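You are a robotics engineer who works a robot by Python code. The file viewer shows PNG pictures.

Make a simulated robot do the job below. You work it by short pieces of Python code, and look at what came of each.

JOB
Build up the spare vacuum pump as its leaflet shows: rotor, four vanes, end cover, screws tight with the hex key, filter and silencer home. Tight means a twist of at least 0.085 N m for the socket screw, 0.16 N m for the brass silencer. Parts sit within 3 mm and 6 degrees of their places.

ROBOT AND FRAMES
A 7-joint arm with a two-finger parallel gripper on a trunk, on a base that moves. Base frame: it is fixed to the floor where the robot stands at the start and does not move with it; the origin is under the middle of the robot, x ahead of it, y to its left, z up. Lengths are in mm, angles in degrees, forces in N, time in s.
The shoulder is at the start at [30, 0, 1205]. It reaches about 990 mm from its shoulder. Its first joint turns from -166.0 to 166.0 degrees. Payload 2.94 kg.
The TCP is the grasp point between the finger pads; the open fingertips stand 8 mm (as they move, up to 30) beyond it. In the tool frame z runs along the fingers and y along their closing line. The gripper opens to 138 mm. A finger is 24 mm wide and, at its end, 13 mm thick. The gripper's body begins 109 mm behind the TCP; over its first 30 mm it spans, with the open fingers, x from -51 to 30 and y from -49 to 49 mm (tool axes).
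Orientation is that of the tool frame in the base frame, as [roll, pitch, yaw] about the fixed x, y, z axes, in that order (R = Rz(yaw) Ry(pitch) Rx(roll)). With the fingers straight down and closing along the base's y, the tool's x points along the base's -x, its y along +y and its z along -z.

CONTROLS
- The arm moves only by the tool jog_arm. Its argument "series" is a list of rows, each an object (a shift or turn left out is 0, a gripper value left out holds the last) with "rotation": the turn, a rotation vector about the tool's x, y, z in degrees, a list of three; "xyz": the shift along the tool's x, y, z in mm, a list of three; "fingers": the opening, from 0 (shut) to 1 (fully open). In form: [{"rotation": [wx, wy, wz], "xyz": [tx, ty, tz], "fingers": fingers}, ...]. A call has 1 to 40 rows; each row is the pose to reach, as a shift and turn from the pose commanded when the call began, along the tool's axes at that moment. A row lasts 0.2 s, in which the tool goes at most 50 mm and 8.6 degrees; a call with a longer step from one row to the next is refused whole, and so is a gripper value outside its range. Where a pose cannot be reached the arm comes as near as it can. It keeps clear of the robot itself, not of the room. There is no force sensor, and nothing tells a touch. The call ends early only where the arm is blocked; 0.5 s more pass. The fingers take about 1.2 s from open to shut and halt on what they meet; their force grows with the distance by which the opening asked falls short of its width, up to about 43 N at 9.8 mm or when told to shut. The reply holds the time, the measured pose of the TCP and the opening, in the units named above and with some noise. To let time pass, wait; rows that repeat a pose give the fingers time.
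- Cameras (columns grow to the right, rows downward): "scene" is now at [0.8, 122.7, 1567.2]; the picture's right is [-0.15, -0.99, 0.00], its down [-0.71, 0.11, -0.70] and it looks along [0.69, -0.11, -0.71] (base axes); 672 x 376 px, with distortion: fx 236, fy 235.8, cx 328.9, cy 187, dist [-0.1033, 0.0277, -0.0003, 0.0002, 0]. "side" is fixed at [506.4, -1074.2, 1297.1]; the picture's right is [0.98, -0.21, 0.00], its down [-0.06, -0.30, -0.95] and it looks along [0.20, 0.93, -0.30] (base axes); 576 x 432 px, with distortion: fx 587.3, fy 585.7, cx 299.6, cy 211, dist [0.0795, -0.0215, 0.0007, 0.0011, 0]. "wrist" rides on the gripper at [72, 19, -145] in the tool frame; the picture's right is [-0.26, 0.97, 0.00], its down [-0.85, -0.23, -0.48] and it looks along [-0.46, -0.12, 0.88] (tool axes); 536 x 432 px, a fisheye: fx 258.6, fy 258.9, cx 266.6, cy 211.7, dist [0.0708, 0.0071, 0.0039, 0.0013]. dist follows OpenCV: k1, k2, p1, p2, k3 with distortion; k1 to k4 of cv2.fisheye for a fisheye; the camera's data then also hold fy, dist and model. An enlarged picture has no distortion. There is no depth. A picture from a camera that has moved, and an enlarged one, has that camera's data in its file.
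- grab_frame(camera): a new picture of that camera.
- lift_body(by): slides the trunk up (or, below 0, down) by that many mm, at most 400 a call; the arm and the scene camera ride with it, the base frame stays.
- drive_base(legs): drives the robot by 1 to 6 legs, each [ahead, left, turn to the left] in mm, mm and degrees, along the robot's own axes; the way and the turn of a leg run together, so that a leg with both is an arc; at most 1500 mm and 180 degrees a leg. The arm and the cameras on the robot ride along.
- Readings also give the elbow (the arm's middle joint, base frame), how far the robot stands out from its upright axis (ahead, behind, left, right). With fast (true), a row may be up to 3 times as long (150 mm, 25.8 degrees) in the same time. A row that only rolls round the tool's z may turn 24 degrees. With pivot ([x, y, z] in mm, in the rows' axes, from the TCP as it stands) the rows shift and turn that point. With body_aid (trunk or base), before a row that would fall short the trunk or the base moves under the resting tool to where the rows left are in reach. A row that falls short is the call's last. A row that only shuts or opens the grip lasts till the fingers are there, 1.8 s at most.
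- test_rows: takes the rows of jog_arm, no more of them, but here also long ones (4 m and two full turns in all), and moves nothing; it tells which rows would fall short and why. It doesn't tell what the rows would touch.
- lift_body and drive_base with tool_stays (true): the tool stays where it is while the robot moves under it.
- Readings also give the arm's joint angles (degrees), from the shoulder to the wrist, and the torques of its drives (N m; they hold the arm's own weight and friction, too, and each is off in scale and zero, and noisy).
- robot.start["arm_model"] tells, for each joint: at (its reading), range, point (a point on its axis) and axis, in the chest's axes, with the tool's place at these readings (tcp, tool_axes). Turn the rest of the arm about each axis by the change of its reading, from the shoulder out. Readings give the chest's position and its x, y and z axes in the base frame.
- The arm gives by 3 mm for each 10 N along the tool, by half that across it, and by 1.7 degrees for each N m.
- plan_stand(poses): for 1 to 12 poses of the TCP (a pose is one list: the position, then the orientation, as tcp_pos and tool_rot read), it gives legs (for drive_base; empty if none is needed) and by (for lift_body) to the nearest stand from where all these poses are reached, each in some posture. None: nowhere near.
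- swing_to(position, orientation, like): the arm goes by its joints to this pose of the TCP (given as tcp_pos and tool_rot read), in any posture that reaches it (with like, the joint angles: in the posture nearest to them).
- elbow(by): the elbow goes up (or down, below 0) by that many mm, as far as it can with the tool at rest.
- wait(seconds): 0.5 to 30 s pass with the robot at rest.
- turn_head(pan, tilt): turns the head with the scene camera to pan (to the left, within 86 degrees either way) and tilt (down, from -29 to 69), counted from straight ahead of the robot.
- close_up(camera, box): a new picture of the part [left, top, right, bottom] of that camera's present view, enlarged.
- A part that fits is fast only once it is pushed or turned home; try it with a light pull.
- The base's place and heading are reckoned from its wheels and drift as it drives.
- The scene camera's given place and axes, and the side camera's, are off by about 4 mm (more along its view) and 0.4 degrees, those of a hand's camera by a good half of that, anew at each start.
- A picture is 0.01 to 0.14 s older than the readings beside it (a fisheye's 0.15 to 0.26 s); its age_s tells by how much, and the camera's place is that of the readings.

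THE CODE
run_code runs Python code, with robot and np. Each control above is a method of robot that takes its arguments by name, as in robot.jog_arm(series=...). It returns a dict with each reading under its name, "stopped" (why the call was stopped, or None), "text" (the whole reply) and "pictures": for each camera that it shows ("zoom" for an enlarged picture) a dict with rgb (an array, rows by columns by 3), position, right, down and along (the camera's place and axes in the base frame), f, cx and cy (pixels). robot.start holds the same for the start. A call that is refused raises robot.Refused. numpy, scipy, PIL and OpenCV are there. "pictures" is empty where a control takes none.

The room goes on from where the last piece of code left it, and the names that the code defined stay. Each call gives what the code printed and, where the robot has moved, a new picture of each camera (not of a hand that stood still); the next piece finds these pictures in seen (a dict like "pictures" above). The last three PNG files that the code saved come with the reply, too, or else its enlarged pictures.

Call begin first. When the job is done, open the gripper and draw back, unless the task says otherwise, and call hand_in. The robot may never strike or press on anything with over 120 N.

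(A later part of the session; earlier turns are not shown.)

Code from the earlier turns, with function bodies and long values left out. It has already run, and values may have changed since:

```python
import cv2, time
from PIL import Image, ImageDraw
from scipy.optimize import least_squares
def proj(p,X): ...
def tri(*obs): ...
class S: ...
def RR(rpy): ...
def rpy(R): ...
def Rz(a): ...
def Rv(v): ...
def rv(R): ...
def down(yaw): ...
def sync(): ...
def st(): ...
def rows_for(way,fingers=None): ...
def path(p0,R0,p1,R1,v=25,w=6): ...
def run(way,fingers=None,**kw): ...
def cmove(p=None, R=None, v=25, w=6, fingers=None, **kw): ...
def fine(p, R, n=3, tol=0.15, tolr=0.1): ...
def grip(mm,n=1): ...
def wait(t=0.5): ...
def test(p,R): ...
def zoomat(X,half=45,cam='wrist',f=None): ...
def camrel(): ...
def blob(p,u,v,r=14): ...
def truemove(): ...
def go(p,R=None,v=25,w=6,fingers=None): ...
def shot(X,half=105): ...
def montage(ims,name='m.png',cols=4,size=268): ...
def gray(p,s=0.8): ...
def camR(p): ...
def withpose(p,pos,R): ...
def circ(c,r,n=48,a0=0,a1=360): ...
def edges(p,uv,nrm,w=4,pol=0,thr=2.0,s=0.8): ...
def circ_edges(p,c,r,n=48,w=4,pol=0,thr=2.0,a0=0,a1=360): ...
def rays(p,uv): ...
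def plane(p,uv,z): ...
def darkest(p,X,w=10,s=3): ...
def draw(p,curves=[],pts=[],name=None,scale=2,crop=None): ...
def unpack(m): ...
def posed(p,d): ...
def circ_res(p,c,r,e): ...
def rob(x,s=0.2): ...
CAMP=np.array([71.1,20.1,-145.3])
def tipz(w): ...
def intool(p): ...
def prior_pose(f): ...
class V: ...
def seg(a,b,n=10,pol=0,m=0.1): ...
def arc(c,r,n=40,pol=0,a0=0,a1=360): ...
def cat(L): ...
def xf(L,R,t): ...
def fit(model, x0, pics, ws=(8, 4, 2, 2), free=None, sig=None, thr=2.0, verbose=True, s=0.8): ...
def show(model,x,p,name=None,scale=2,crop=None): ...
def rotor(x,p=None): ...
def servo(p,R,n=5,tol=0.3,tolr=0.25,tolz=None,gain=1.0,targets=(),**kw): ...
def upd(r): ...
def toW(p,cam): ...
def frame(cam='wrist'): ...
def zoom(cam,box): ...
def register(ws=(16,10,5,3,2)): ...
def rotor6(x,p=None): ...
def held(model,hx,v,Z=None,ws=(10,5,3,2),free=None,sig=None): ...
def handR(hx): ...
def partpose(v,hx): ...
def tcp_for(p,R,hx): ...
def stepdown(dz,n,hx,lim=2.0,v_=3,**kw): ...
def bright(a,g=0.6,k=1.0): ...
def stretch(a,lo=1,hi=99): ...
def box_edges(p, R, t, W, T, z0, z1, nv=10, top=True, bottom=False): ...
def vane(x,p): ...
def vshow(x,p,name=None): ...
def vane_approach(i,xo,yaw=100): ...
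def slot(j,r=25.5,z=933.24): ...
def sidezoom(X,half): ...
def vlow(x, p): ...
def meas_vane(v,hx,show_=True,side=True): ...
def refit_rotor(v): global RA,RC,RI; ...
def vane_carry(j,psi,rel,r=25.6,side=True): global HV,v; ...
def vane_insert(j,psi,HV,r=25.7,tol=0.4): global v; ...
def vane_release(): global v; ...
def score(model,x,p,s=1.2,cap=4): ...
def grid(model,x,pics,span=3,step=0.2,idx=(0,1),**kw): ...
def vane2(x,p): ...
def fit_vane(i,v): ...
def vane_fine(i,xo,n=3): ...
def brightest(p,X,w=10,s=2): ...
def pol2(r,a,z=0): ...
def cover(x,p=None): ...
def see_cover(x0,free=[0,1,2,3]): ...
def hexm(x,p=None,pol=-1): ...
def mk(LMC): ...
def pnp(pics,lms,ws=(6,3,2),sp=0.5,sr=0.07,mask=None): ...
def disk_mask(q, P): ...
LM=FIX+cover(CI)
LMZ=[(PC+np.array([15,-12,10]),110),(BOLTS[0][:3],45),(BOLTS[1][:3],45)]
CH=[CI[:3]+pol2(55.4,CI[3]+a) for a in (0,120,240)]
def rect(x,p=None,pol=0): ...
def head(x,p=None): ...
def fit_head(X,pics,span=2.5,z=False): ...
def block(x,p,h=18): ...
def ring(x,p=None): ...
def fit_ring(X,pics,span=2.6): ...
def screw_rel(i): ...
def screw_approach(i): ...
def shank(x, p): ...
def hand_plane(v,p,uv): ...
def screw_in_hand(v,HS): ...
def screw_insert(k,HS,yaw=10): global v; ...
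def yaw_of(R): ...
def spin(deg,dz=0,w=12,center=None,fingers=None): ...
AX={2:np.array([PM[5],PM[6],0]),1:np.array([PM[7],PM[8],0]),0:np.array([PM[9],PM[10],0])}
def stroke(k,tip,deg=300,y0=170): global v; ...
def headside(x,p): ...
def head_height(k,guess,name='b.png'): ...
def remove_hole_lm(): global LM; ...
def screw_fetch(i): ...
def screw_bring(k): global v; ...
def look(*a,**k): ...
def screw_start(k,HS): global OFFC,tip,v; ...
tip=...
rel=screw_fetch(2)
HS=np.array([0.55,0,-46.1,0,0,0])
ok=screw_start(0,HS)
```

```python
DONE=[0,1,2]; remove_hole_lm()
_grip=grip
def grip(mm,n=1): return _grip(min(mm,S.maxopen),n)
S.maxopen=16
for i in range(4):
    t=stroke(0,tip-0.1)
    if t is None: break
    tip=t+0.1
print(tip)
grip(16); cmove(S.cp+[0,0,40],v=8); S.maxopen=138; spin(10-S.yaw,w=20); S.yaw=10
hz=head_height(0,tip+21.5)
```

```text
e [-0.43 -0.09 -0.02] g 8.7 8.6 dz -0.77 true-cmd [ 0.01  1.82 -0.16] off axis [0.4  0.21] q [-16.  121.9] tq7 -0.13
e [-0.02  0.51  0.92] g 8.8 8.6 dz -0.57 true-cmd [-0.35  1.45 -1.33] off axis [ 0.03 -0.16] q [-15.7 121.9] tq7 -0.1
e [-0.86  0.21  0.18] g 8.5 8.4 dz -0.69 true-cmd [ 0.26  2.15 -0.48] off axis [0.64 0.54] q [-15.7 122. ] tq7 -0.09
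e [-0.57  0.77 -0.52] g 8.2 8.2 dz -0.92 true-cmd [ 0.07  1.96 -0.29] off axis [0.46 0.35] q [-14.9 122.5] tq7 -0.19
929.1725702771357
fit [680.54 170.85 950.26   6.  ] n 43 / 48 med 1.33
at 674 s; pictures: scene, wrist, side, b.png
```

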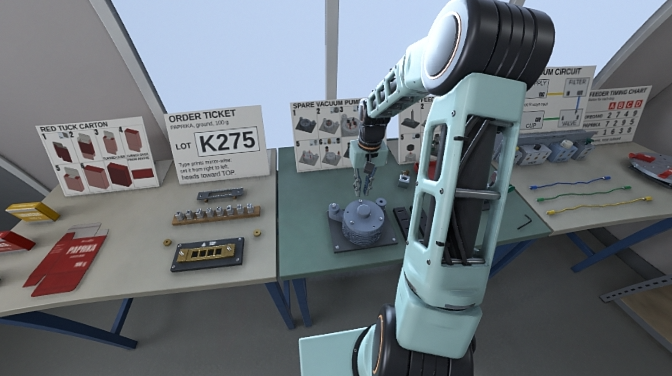

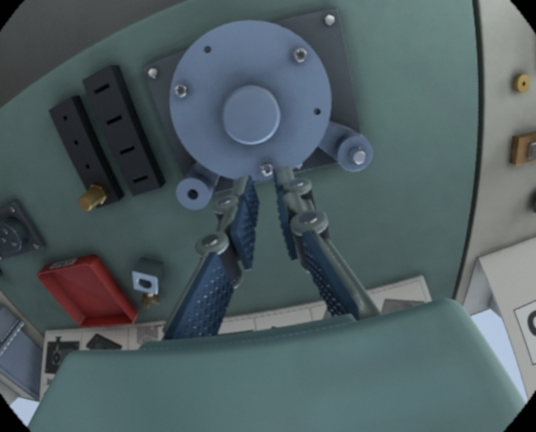

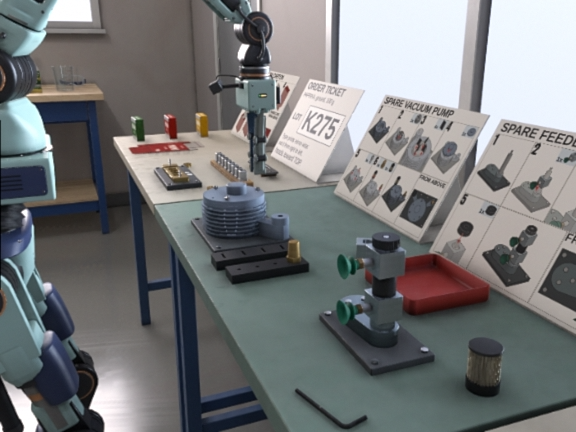

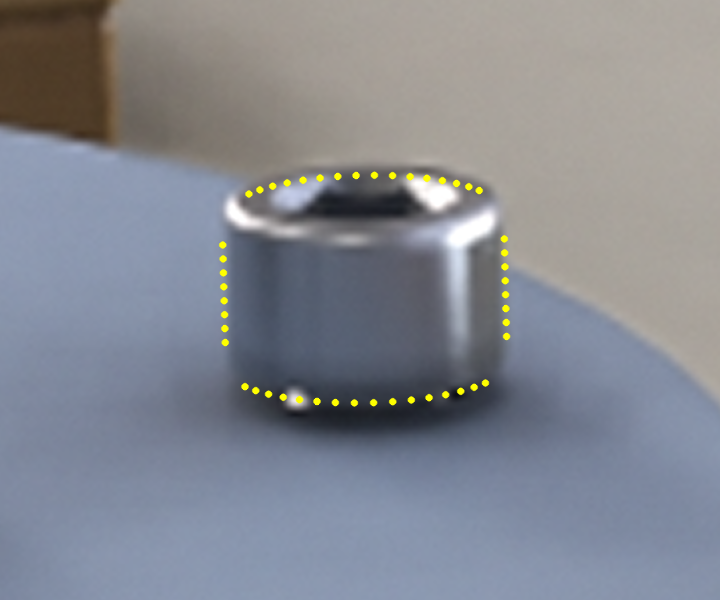

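```python
grip(138)
def cam_over(X,z,yaw=10):
    R=down(yaw); o=R@CAMP; return [X[0]-o[0],X[1]-o[1],z],R
SK={}
def crop_up(p,X,r=45,k=5):
    """rectified view from above, x right, y up, of the plane through X"""
    n=int(2*r*k/10); a=np.linspace(-r/6,r/6,360); xx,yy=np.meshgrid(a,-a)
    uv=proj(p,np.stack([X[0]+xx.ravel(),X[1]+yy.ravel(),np.full(xx.size,X[2])],1))
    return cv2.remap(p['rgb'],uv[:,0].reshape(360,360).astype(np.float32),uv[:,1].reshape(360,360).astype(np.float32),cv2.INTER_CUBIC)
ims=[]
for k in (0,1,2):
    X=AX[k]+[0,0,950.6]; go(*cam_over(X,990)); v=look([(X,40)]); SK[k]=v; ims.append(stretch(crop_up(v.Z[0],X-[0,0,0.4])))
montage(ims,'a.png',3,450)
go([680,-20,1010]); go(*cam_over([642,-76],940)); vh=look([([642,-76,866.5],60),([607.4,-82.3,866.5],40)])
montage([stretch(z['rgb']) for z in vh.Z],'b.png',2,600)
```

```text
look n 202 med 0.66 d [ 0.25  1.04 -0.95 -0.02 -0.06  0.02] true tcp [752.92 164.89 989.22] true-cmd [-1.1   1.49 -0.78] [ 0.15 -0.16  0.17]
look n 244 med 0.57 d [-0.86  0.72 -0.31 -0.12 -0.07  0.1 ] true tcp [662.99 197.57 988.84] true-cmd [-0.91  1.29 -1.16] [0.1  0.05 0.12]
look n 264 med 0.44 d [ 0.07  0.51 -0.44 -0.16 -0.06  0.11] true tcp [679.98 104.49 989.73] true-cmd [-0.5   2.69 -0.27] [0.07 0.11 0.11]
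look n 172 med 0.58 d [ 0.66 -1.86 -0.99 -0.09  0.01  0.15] true tcp [715.56 -83.45 939.25] true-cmd [ 0.05 -0.   -0.75] [0.01 0.17 0.18]
at 683 s; pictures: scene, wrist, side, a.png, b.png
```

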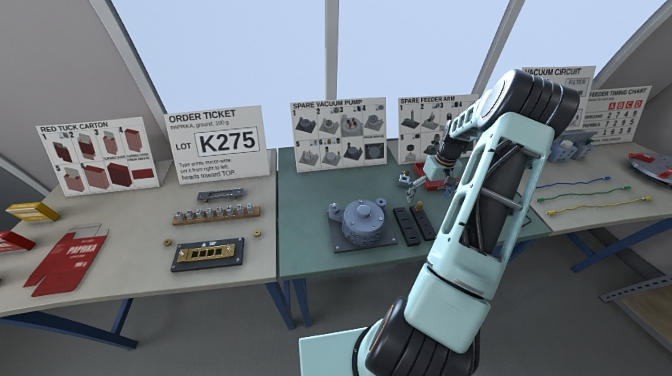

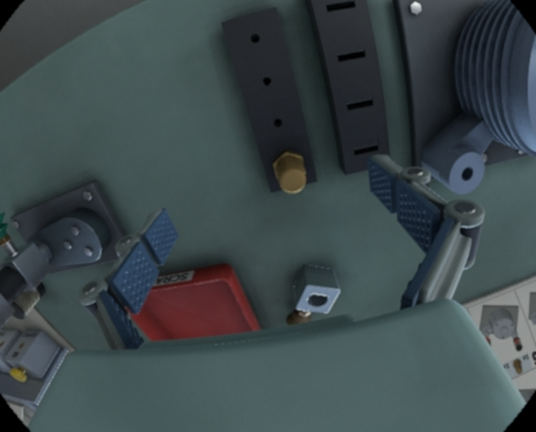

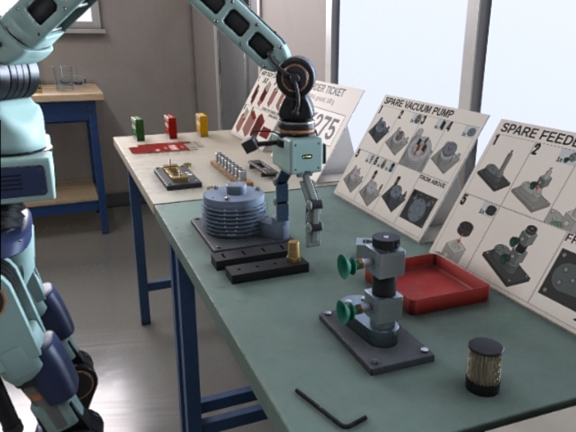

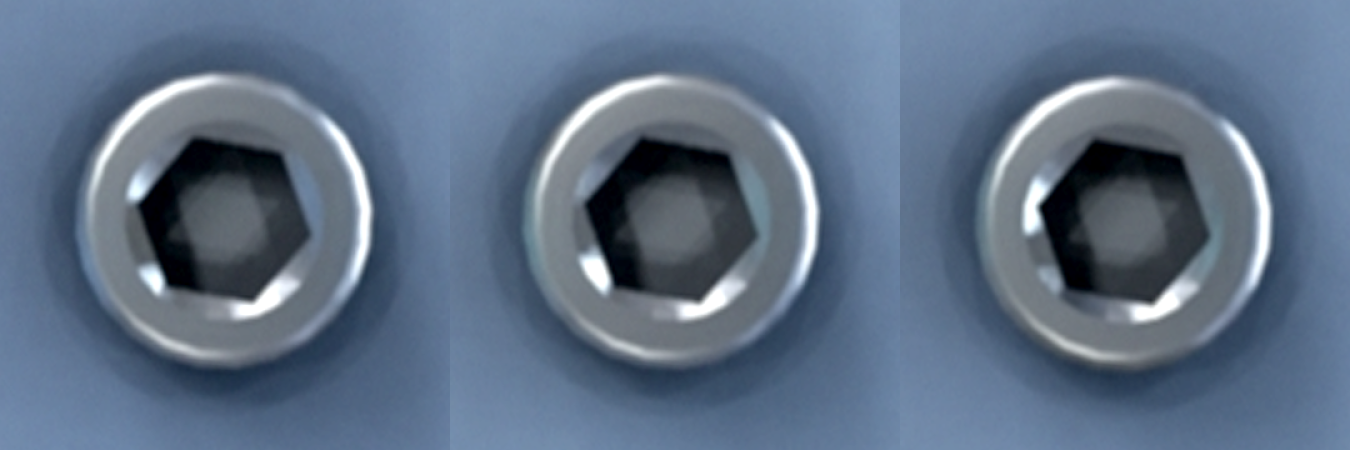

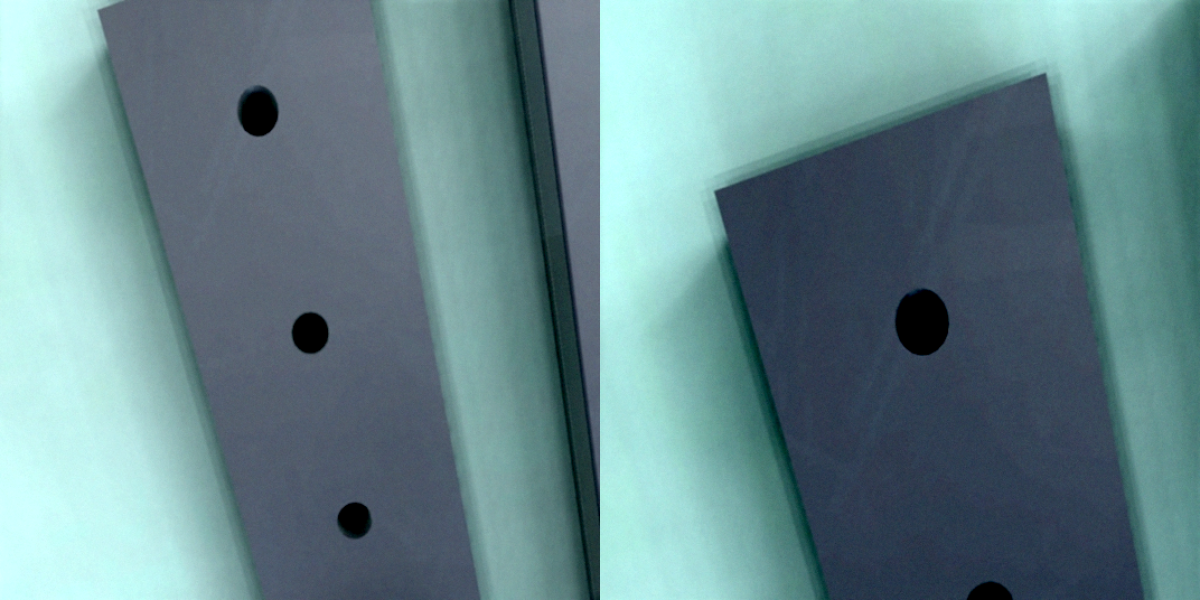

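```python
def hexsock(x,p=None): return [seg(pol2(x[4],x[3]+60*j)+x[:3],pol2(x[4],x[3]+60*j+60)+x[:3],6,1,0.15) for j in range(6)]
SKX={}
for k in (0,1,2): SKX[k]=fit(hexsock,[*AX[k][:2],950.2,50,2.92],SK[k].Z,ws=(3,2,2),free=[0,1,3,4])
go(*cam_over([600,-10],950,-30)); vh2=look([([642,-76,866.5],60)])
go(*cam_over([600,-130],950,50),w=8); vh3=look([([642,-76,866.5],60)])
def holes3(x,p=None): return [arc(np.array(x[:3])+pol2(35.3*i,x[3]),x[4],20,1) for i in range(3)]
HH=fit(holes3,[607.4,-82.3,866.5,10,3.25],[vh.Z[0],vh2.Z[0],vh3.Z[0]],ws=(5,3,2),thr=1)
montage([show(holes3,HH,dict(p,rgb=stretch(p['rgb']))) for p in (vh.Z[0],vh2.Z[0],vh3.Z[0])],'a.png',3,500)
go([S.cp[0],S.cp[1],1060]); go([600,100,1080],down(10),w=8)
upd(robot.drive_base(legs=[[-15,-315,0]])); sync(); st(); print(S.r['robot x, y, heading'])
go([640,140,1040],down(10))
def register():
    wait(0.5); f=frame(); pos,R=prior_pose(f); f=withpose(f,pos,R)
    L=[withpose(zoomat(X,h,f=f),pos,R) for X,h in LMZ]
    big=[l for l in LM if len(l[0])>=30]
    d,n,med=pnp(L[:1],big,ws=(18,10),sp=8,sr=0.5)
    L2=[posed(p,d) for p in L]
    d2,n,med=pnp(L2,LM,ws=(6,3,2),sp=8,sr=0.5)
    q=posed(L2[0],d2); yaw=rv(camR(q)@R.T)
    print('register shift',q['position']-pos,'rot',yaw,'n',n,'med',med)
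    dR=Rz(yaw[2]); dt=q['position']-dR@pos; dt[2]=0
    S.WR=dR@S.WR; S.Wt=dR@S.Wt+dt; S.cp=dR@S.cp+dt; S.cR=dR@S.cR; upd(S.r)
    return q
q=register(); show(lambda x,p:LM,None,q,'b.png',scale=1.5); v=look()
```

```text
fit [680.48 171.02 950.2   49.59   2.98] n 36 / 36 med 0.15
fit [590.26 203.88 950.2   49.27   2.98] n 36 / 36 med 0.15
fit [606.95 109.34 950.2   49.37   2.98] n 36 / 36 med 0.18
look n 147 med 0.57 d [ 0.66 -0.64 -1.34 -0.09  0.03  0.12] true tcp [651.2  -64.26 948.8 ] true-cmd [-0.32 -1.3  -1.2 ] [-0.09 -0.    0.25]
look n 148 med 1.01 d [-1.06 -0.19 -1.67  0.02  0.04  0.15] true tcp [660.38 -88.29 946.28] true-cmd [-0.71  0.16 -3.72] [-0.12  0.1   0.22]
fit [607.58 -82.62 866.05  10.03   3.48] n 142 / 180 med 0.70
p [ 640.71 -213.14 1078.9 ] tilt/yaw [0.07 0.31 9.93] g 137.6 q [ 39.2  14.3  24.4 116.2  -7.5  51.3 -10.5] | p-cmd [0. 0. 0.] rot-cmd [0. 0. 0.] stopped None
[208.5, -163.4, 10.4]
register shift [ 0.95 -1.52  0.39] rot [-0.2   0.23 -0.07] n 281 med 0.4534624932371412
look n 280 med 0.44 d [-1.13  0.19  0.96 -0.17 -0.06 -0.02] true tcp [ 641.6   136.63 1042.06] true-cmd [ 0.65 -1.77  2.06] [-0.06 -0.24  0.09]
at 700 s; pictures: scene, wrist, side, a.png, b.png
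```

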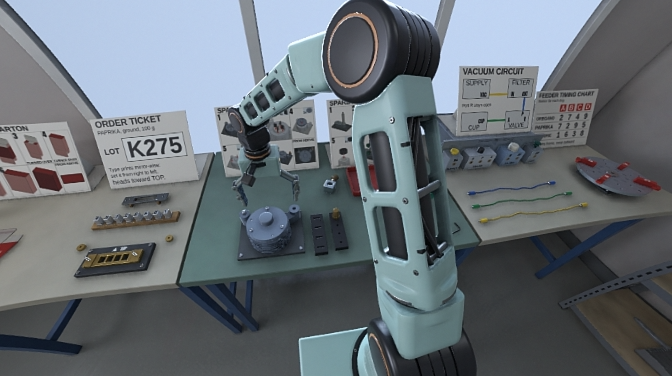

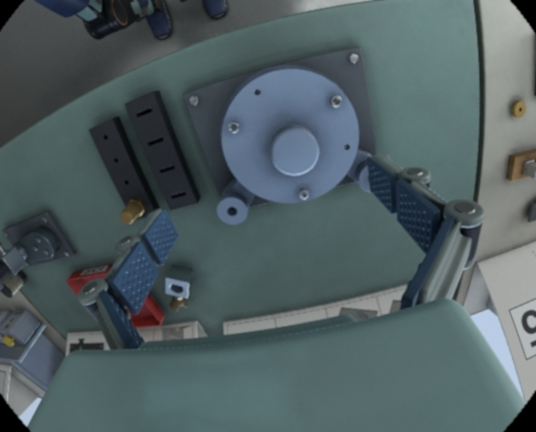

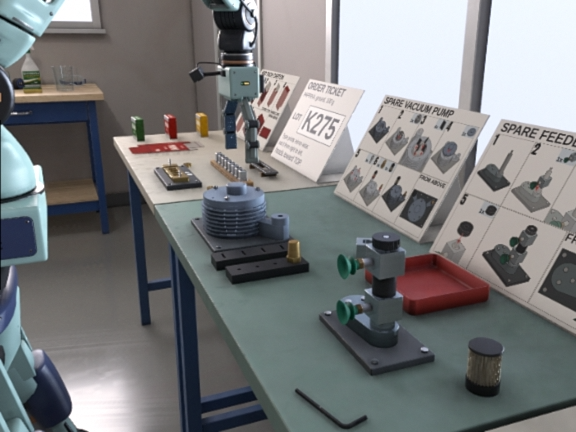

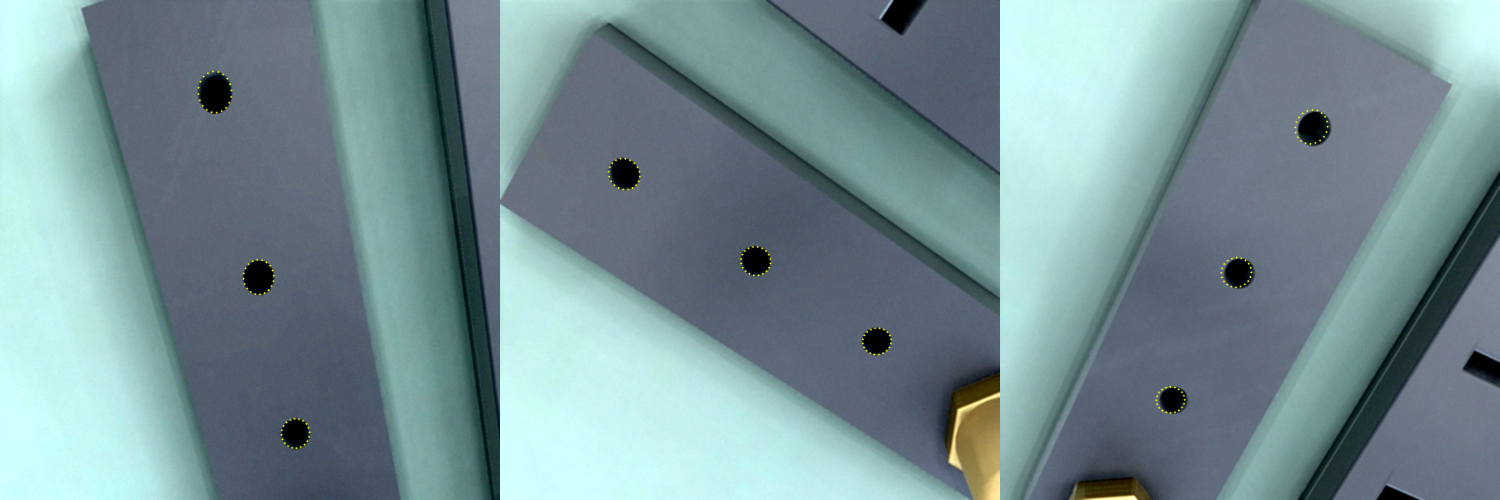

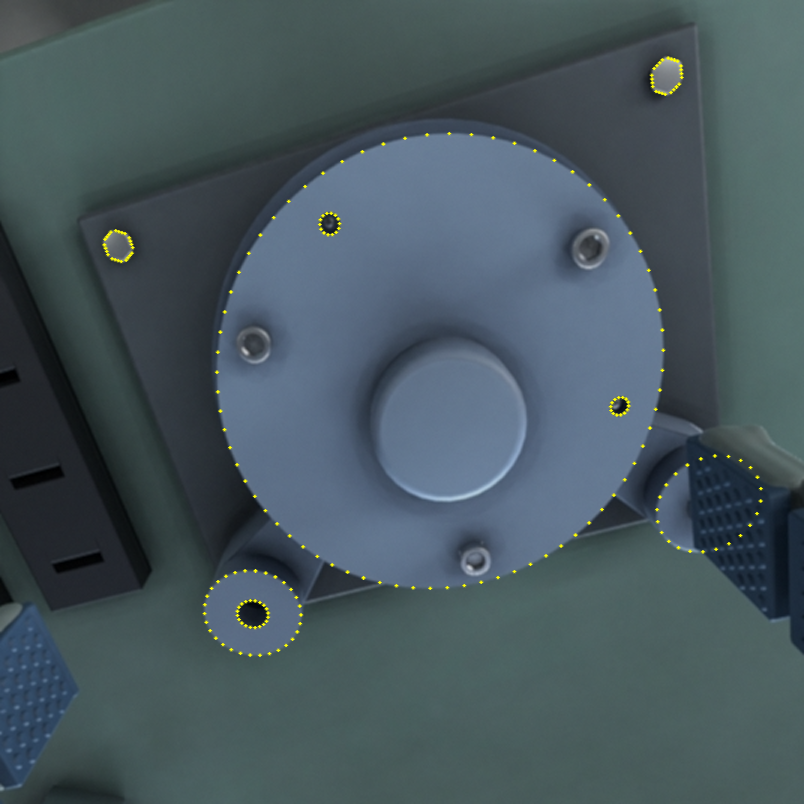

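```python
go([600,100,1120]); go([600,-300,1120],down(10)); go([640,-480,1100]); grip(70)
KV=[]
for p,yaw in [([660,-490,1010],10),([665,-490,1000],60),([660,-480,1000],116)]:
    go(p,down(yaw),w=8); KV.append(look([([668,-485,851],70)],lmz=[]))
montage([bright(q.Z[0]['rgb'],0.7) for q in KV],'a.png',3,536); st()
```

```text
look n 0 med 0.00 d [0. 0. 0. 0. 0. 0.] true tcp [ 661.55 -492.39 1010.  ] true-cmd [ 1.55 -2.39 -0.  ] [ 0.07 -0.08 -0.04]
look n 0 med 0.00 d [0. 0. 0. 0. 0. 0.] true tcp [ 666.84 -490.61 1001.09] true-cmd [ 1.84 -0.61  1.09] [ 0.08 -0.04  0.02]
look n 0 med 0.00 d [0. 0. 0. 0. 0. 0.] true tcp [ 660.49 -481.66 1001.65] true-cmd [ 0.49 -1.66  1.65] [-0.19 -0.07 -0.09]
p [ 660.95 -480.49 1002.  ] tilt/yaw [ -0.27   0.03 116.07] g 70.4 q [  68.1   39.4   29.4   94.6  -23.4   52.  -135.6] | p-cmd [ 0.95 -0.49  2.  ] rot-cmd [-0.14 -0.18  0.07] stopped None
at 715 s; pictures: scene, wrist, side, a.png
```

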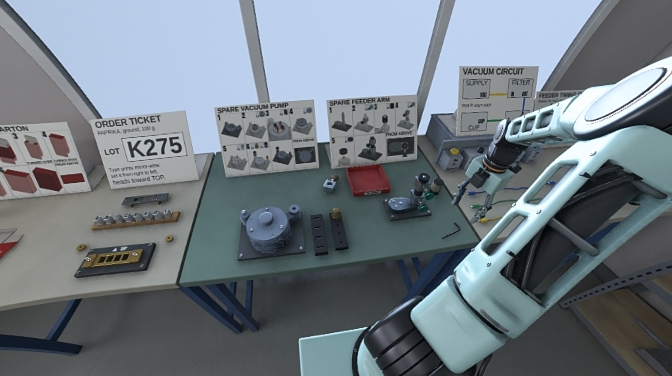

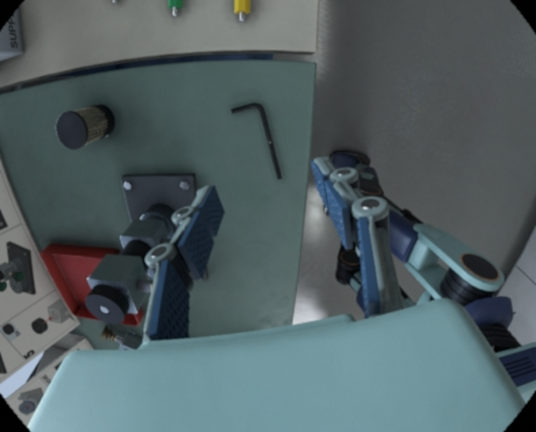

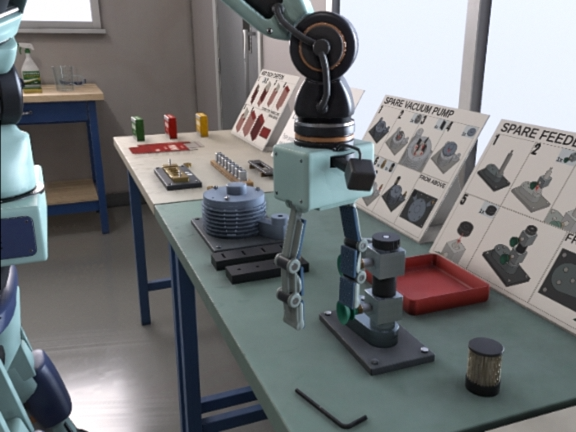

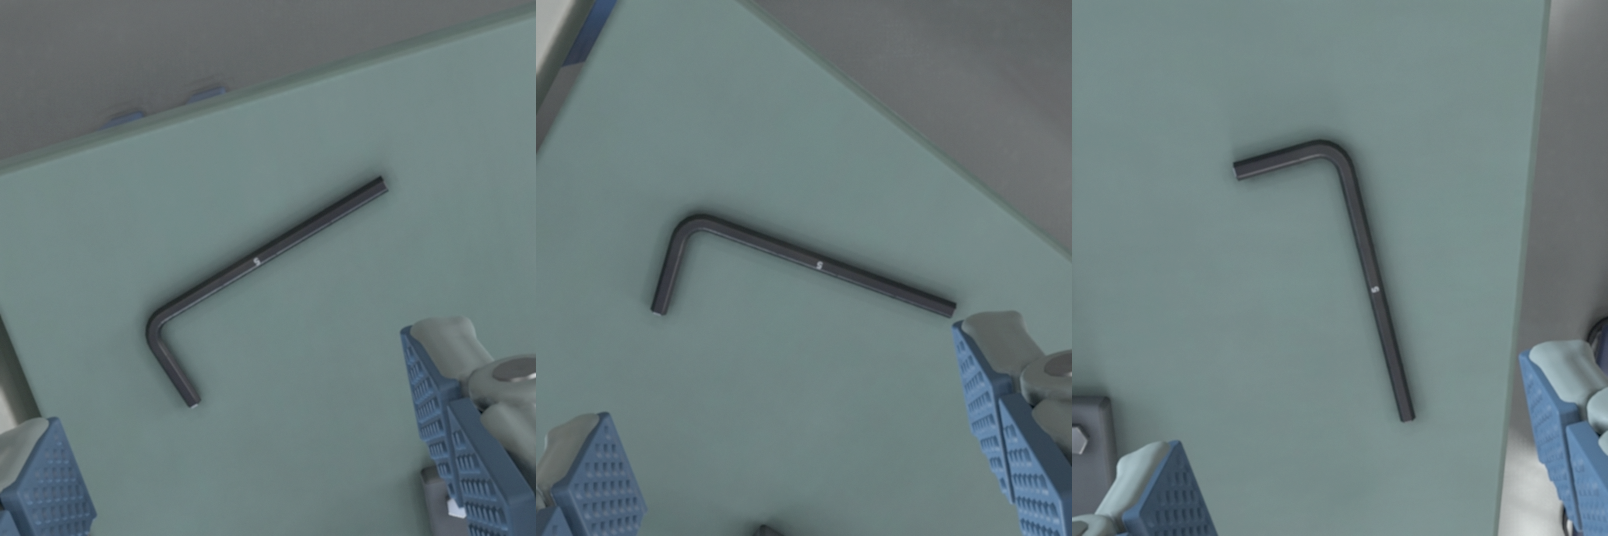

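```python
A,B,C=[q.Z[0] for q in KV]
t=lambda a,b,c: tri((A,*a),(B,b[0]-536,b[1]),(C,c[0]-1072,c[1]))
e1=t((385,183),(954,311),(1408,420)); e2=t((195,405),(657,313),(1236,171)); lab=t((257,261),(820,265),(1375,289)); print(e1,e2,lab)
def keyflat(x,p=None):   # x: corner of the two axes, direction of the long arm, lengths, half width
    cx,cy,z,a,L1,L2,w=x
    L=[seg([12,-w,0],[L1,-w,0],24,1,0.03),seg([L1,w,0],[12,w,0],24,1,0.03),seg([L1,-w,0],[L1,w,0],4,1,.25),
       seg([-w,-10,0],[-w,-L2,0],8,1,0.08),seg([w,-L2,0],[w,-10,0],8,1,.08),seg([-w,-L2,0],[w,-L2,0],4,1,.25)]
    return xf(L,Rz(a),np.array([cx,cy,z]))
dd=e1[0]-lab[0]; dd[2]=0; dd/=np.linalg.norm(dd); cor=e1[0]+dd*((e2[0]-e1[0])@dd)
K0=[cor[0],cor[1],851,np.degrees(np.arctan2(dd[1],dd[0])),np.linalg.norm(e1[0]-cor),np.linalg.norm((e2[0]-cor)[:2]),2.85]; print(K0)
KF=fit(keyflat,K0,[A,B,C],ws=(5,3,2)); 
montage([show(keyflat,KF,p) for p in (A,B,C)],'a.png',3,536)
AM=robot.start['arm_model']
def fk(q,all_=False):
    R=np.eye(3); t=np.zeros(3); pts=[]
    for i in range(7):
        p=np.array(AM['point'][i]); a=np.array(AM['axis'][i]); a=a/np.linalg.norm(a)
        pts.append(R@p+t); Ri=Rv(a*(q[i]-AM['at'][i])); t=R@(p-Ri@p)+t; R=R@Ri
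    Cc=S.WR@np.array(S.r['chest axes']).T; c=S.WR@np.array(S.r['chest position'])+S.Wt
    P=Cc@(R@np.array(AM['tcp'])+t)+c; Rt=Cc@R@np.array(AM['tool_axes']).T
    return (P,Rt,np.array(pts)@Cc.T+c) if all_ else (P,Rt)
print(fk(S.q)[0],S.p,rv(fk(S.q)[1]@S.R.T))
LO,HI=np.array(AM['range']).T
def ik(p,R,q0,reg=0.003):
    f=lambda q:np.concatenate([(fk(q)[0]-p)/3,rv(fk(q)[1]@R.T),reg*(q-q0)])
    s=least_squares(f,np.clip(q0,LO+1,HI-1),bounds=(LO,HI)); return s.x,np.linalg.norm(s.fun[:6])
def horiz(h): z=pol2(1,h); x=np.array([0,0,1.]); return np.stack([x,np.cross(z,x),z],1)
rng=np.random.default_rng(0)
for h in (-65,-50,60,75):
    R=horiz(h); p=np.array([607.6,-82.6,925])-25*R[:,2]; out=[]
    for k in range(14):
        q,e=ik(p,R,rng.uniform(LO,HI)*0.7)
        if e<0.5: out.append(q)
    print('heading',h)
    for q in sorted(out,key=lambda q:-fk(q,True)[2][3][2])[:6]: print('  ',q,'elbow',fk(q,True)[2][3],'wrist',fk(q,True)[2][5])
```

```text
(array([ 637.75, -444.37,  852.44]), array([0.19, 0.57, 0.67])) (array([ 707.05, -513.87,  853.49]), array([0.57, 0.8 , 1.23])) (array([ 658.06, -487.16,  854.52]), array([0.26, 0.67, 0.85]))
[np.float64(677.4065706708218), np.float64(-527.9358819049166), 851, np.float64(115.38675807314075), np.float64(92.50179319267419), np.float64(32.807323843841985), 2.85]
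fit [ 676.21 -527.88  857.51  115.19   90.77   32.49    2.73] n 176 / 216 med 0.79
[ 661.53 -479.68 1002.19] [ 660.95 -480.49 1002.  ] [-0.05  0.05  0.01]
heading -65
   [-42.32  74.28   2.92  99.93 -62.01  95.22  -3.8 ] elbow [ 454.11  120.85 1269.4 ] wrist [482.06 186.56 925.07]
   [-48.94  74.36  -4.41  99.93 -56.81  89.58  -7.13] elbow [ 423.77  141.6  1268.94] wrist [482.06 186.56 925.07]
   [-55.43  75.25 -11.6   99.93 -51.31  84.32 -10.94] elbow [ 392.39  159.52 1264.03] wrist [482.06 186.56 925.06]
   [-57.86  75.79 -14.29  99.93 -49.11  82.42 -12.53] elbow [ 380.24  165.56 1261.01] wrist [482.06 186.56 925.06]
   [-58.52  75.95 -15.03  99.93 -48.49  81.91 -12.99] elbow [ 376.87  167.15 1260.07] wrist [482.06 186.56 925.06]
   [-28.26  76.87  18.52  99.93 -72.51 108.33   1.8 ] elbow [ 512.53   68.59 1254.96] wrist [482.07 186.56 925.07]
heading -50
   [-59.55  73.86  -9.35 112.36 -63.47  79.28   1.31] elbow [ 367.13  168.77 1272.4 ] wrist [416.69 144.91 925.07]
   [-61.63  74.22 -11.34 112.36 -61.93  77.43   0.34] elbow [ 356.27  173.18 1270.35] wrist [416.69 144.91 925.07]
   [-36.46  74.52  12.75 112.36 -78.36 100.84   8.71] elbow [ 477.74  101.43 1268.66] wrist [416.7  144.92 925.07]
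   [-34.11  75.08  14.99 112.36 -79.8  103.2    9.18] elbow [ 487.84   92.71 1265.49] wrist [416.7  144.91 925.08]
   [-75.18  78.5  -24.25 112.35 129.92 -65.65 172.  ] elbow [ 281.89  194.16 1245.94] wrist [416.75 144.97 924.9 ]
   [ 94.8  -84.   146.3  112.35 141.94 -57.55 162.53] elbow [ 223.93  198.65 1214.08] wrist [416.76 144.96 924.92]
heading 60
   [ 50.51  74.35   1.2  123.27  80.82  85.9  -17.19] elbow [ 510.84 -392.21 1268.95] wrist [ 459.14 -339.83  925.06]
   [ 66.83  76.54  14.47 123.27  71.56  70.03 -13.22] elbow [ 442.93 -456.68 1256.36] wrist [ 459.13 -339.82  925.06]
   [  95.57   90.47   36.41  123.24 -137.83  -42.46 -172.  ] elbow [ 288.22 -519.51 1174.25] wrist [ 459.08 -339.79  924.89]
   [  95.57   90.47   36.42  123.24 -137.83  -42.46 -172.  ] elbow [ 288.22 -519.51 1174.24] wrist [ 459.08 -339.79  924.89]
   [  95.58   90.47   36.42  123.24 -137.83  -42.46 -172.  ] elbow [ 288.21 -519.52 1174.24] wrist [ 459.07 -339.79  924.89]
   [ 101.73   95.36   40.58  123.24 -149.69  -37.69 -161.91] elbow [ 251.71 -519.02 1145.21] wrist [ 459.09 -339.8   924.89]
heading 75
   [ 30.04  75.06 -14.91 111.96  79.39 103.11  -8.85] elbow [ 571.21 -291.73 1265.65] wrist [ 530.76 -369.48  925.07]
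   [ 68.51  77.48  22.06 111.96  52.01  67.91   6.74] elbow [ 438.16 -460.68 1251.86] wrist [ 530.74 -369.48  925.08]
   [ 21.13  78.08 -23.44 111.96  85.1  112.43 -10.18] elbow [ 588.63 -243.89 1248.41] wrist [ 530.76 -369.48  925.06]
   [ 70.22  78.18  23.7  111.96  50.31  66.46   8.01] elbow [ 430.16 -466.47 1247.8 ] wrist [ 530.73 -369.48  925.07]
   [  70.18   78.2    23.67  111.93 -129.67  -66.48 -172.  ] elbow [ 430.35 -466.37 1247.71] wrist [ 530.7  -369.47  924.9 ]
   [  70.18   78.2    23.67  111.93 -129.67  -66.49 -172.  ] elbow [ 430.37 -466.36 1247.71] wrist [ 530.71 -369.47  924.89]
at 715 s; pictures: a.png
```

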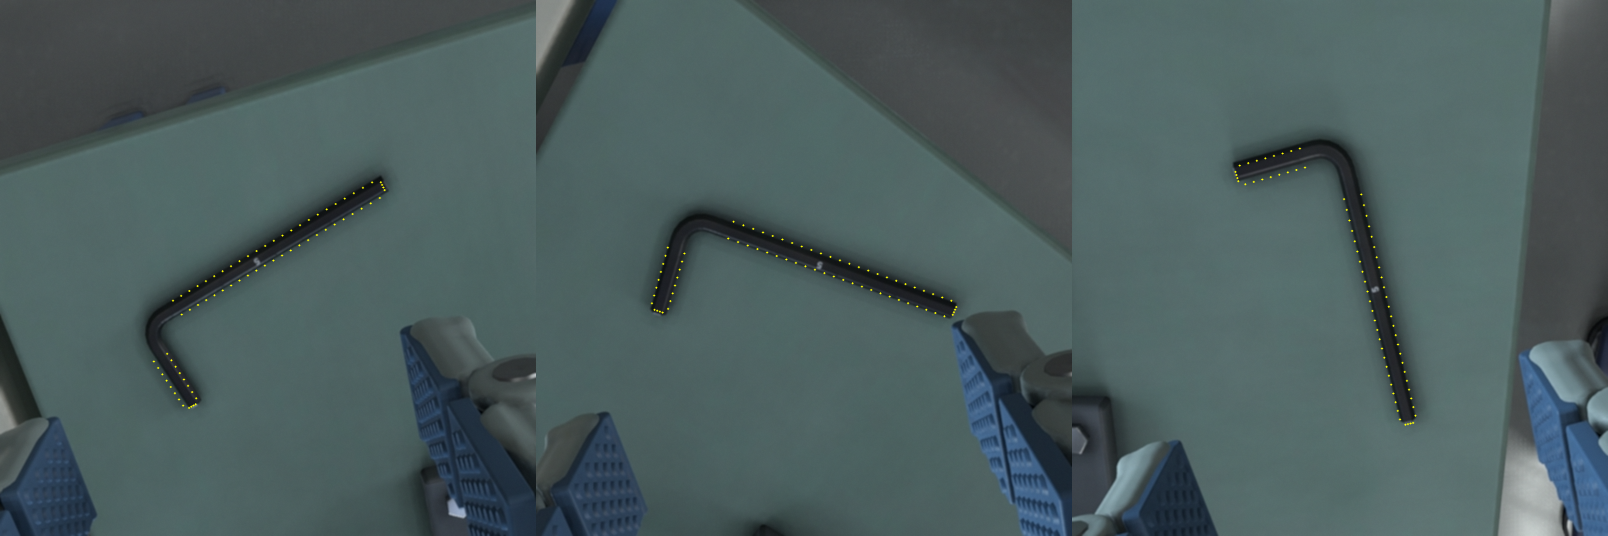

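```python
KF=np.array([677.3,-528,851,115.3,92.3,32.8,2.85])
def key_rel(x0,free=[0,1,3],half=75):
    v=look([(x0[:3]+pol2(42,x0[3]),half)],lmz=[],quiet=True)
    x=grid(keyflat,x0,v.Z,span=3,step=0.5,cap=8,s=1.5); x=fit(keyflat,x,v.Z,ws=(5,3,2),free=free)
    g=x[:3]+pol2(22.5,x[3]); print('grasp point rel (tool)',v.R.T@(g-v.p),'yaw',yaw_of(v.R),'true-cmd',v.p-S.cp); return v,x,g
g=KF[:3]+pol2(22.5,KF[3])
grip(30); go([g[0]-1,g[1]+1.5,905],down(115.3),v=15)
v,x,g=key_rel(KF,free=[0,1,3,4,5,6]); KF=x.copy(); KEY0=x.copy()
grip(13); go(S.cp+(g-v.p)*[.7,.7,0]+[0,0,882-v.p[2]],down(x[3]),v=8)
v,x,g=key_rel(KF); show(keyflat,x,v.Z[0],'a.png'); print(S.tq)
zs=sidezoom(g+[0,5,8],30); Image.fromarray(cv2.resize(bright(zs['rgb'],.8),None,fx=1.7,fy=1.7)).save('b.png')
```

```text
fit [ 677.66 -527.93  851.    115.41 9252.03   33.56    2.74] n 22 / 72 med 0.21
grasp point rel (tool) [ 0.6   0.44 56.47] yaw 115.53111211505788 true-cmd [ 1.41 -0.7   2.47]
fit [ 677.36 -527.77  851.    115.4  9252.03   33.56    2.74] n 17 / 72 med 0.25
grasp point rel (tool) [-0.58  0.53 29.47] yaw 115.51300383961606 true-cmd [ 1.78 -1.03  0.94]
[ -0.05 -27.66   2.39  -7.8    0.01   0.09  -0.14]
at 721 s; pictures: scene, wrist, side, a.png, b.png
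```

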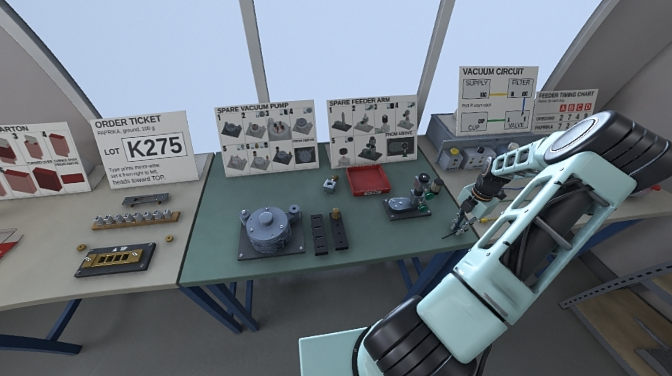

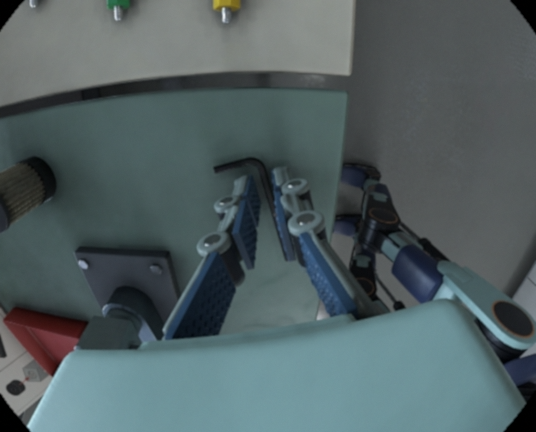

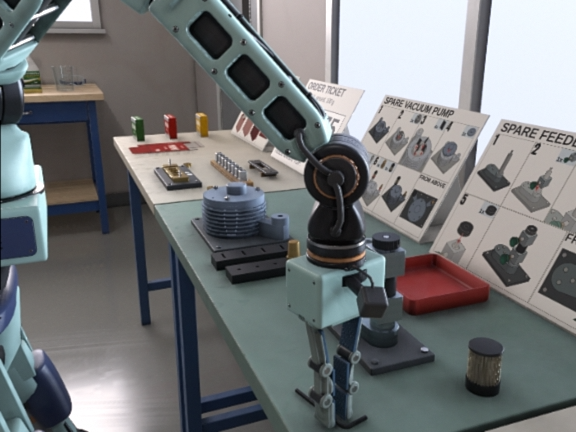

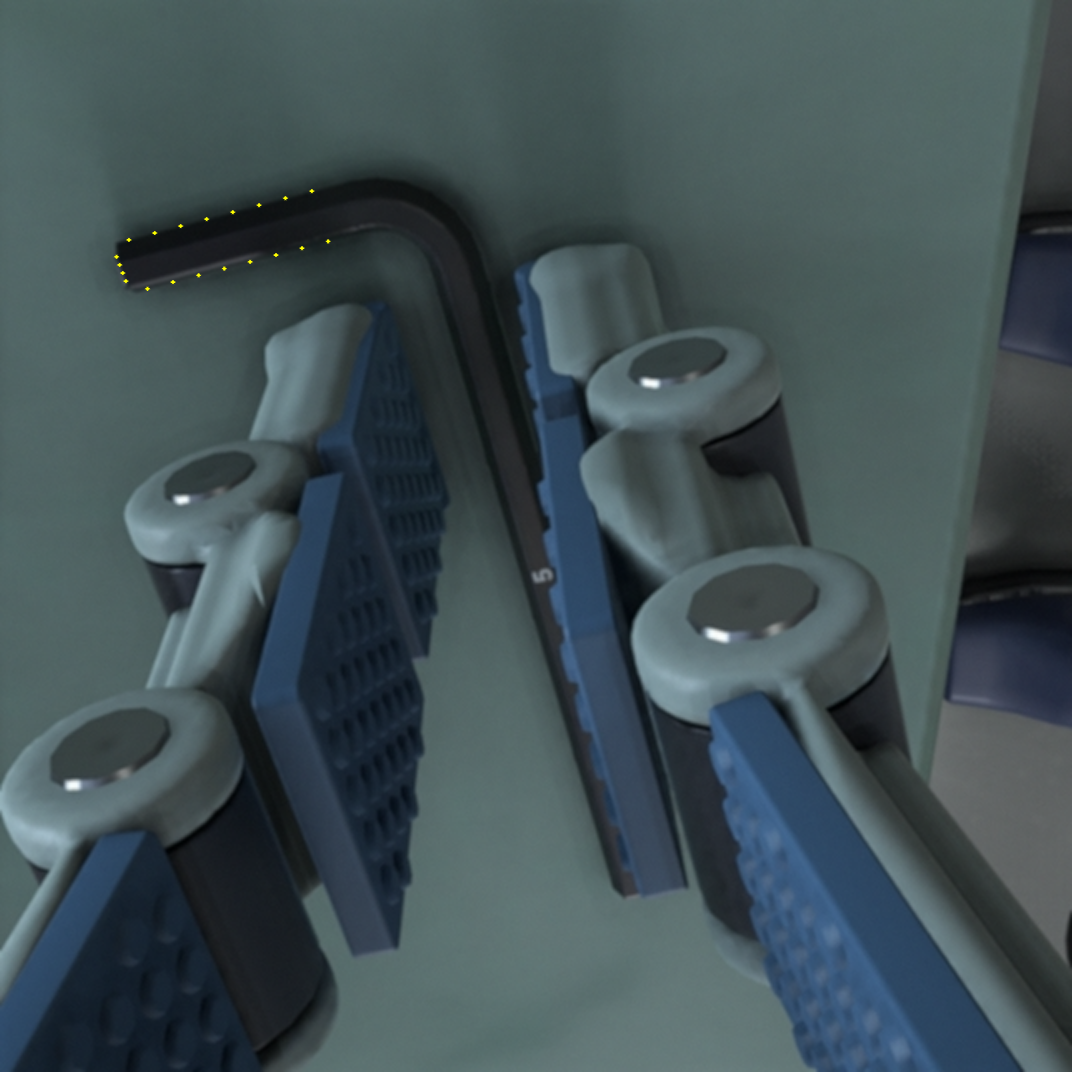

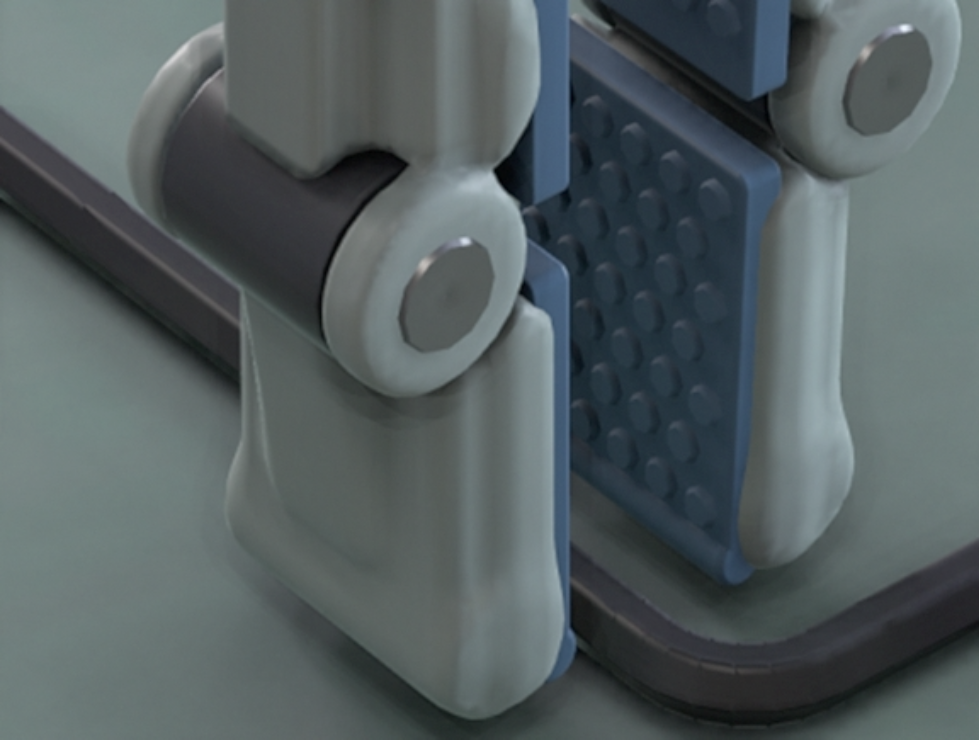

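```python
KF[4]=92.3; KF[5]=33.3; KEY0=KF.copy()
v,x,g=key_rel(KF); grip(11)
e=(g-v.p)*[1,1,0]; e=v.R[:,1]*(e@v.R[:,1]); cmove(S.cp+0.8*e); t0=S.tq.copy()
for i in range(8):
    cmove(S.cp+[0,0,-0.9],v=1); wait(0.5); d=S.tq-t0; print(S.cp[2],S.p[2],d)
    if d[1]>1.6: break
v,x,g=key_rel(KF); show(keyflat,x,v.Z[0],'a.png')
zs=sidezoom(g+[0,5,8],30); Image.fromarray(cv2.resize(bright(zs['rgb'],.8),None,fx=1.7,fy=1.7)).save('b.png')
```

```text
fit [ 677.2  -527.94  851.    115.31   92.3    33.3     2.74] n 44 / 72 med 0.31
grasp point rel (tool) [-0.58  0.69 29.5 ] yaw 115.51165005356908 true-cmd [ 1.79 -1.1   0.97]
878.6260350667735 879.1000000000003 [-0.12  0.03  0.05  0.03  0.02  0.02  0.03]
877.7260350667735 878.9000000000002 [-0.16  0.06 -0.01 -0.03  0.01  0.01  0.01]
876.8260350667736 878.0000000000002 [ 0.07  0.35 -0.1  -0.08 -0.01 -0.01  0.02]
875.9260350667736 878.0000000000002 [ 0.04  1.85 -0.31  0.72 -0.01 -0.02  0.02]
fit [ 678.04 -527.83  851.    115.31   92.3    33.3     2.74] n 44 / 72 med 0.31
grasp point rel (tool) [-0.08 -0.34 26.66] yaw 115.50878066798543 true-cmd [ 2.   -0.76  1.73]
at 727 s; pictures: scene, wrist, side, a.png, b.png
```

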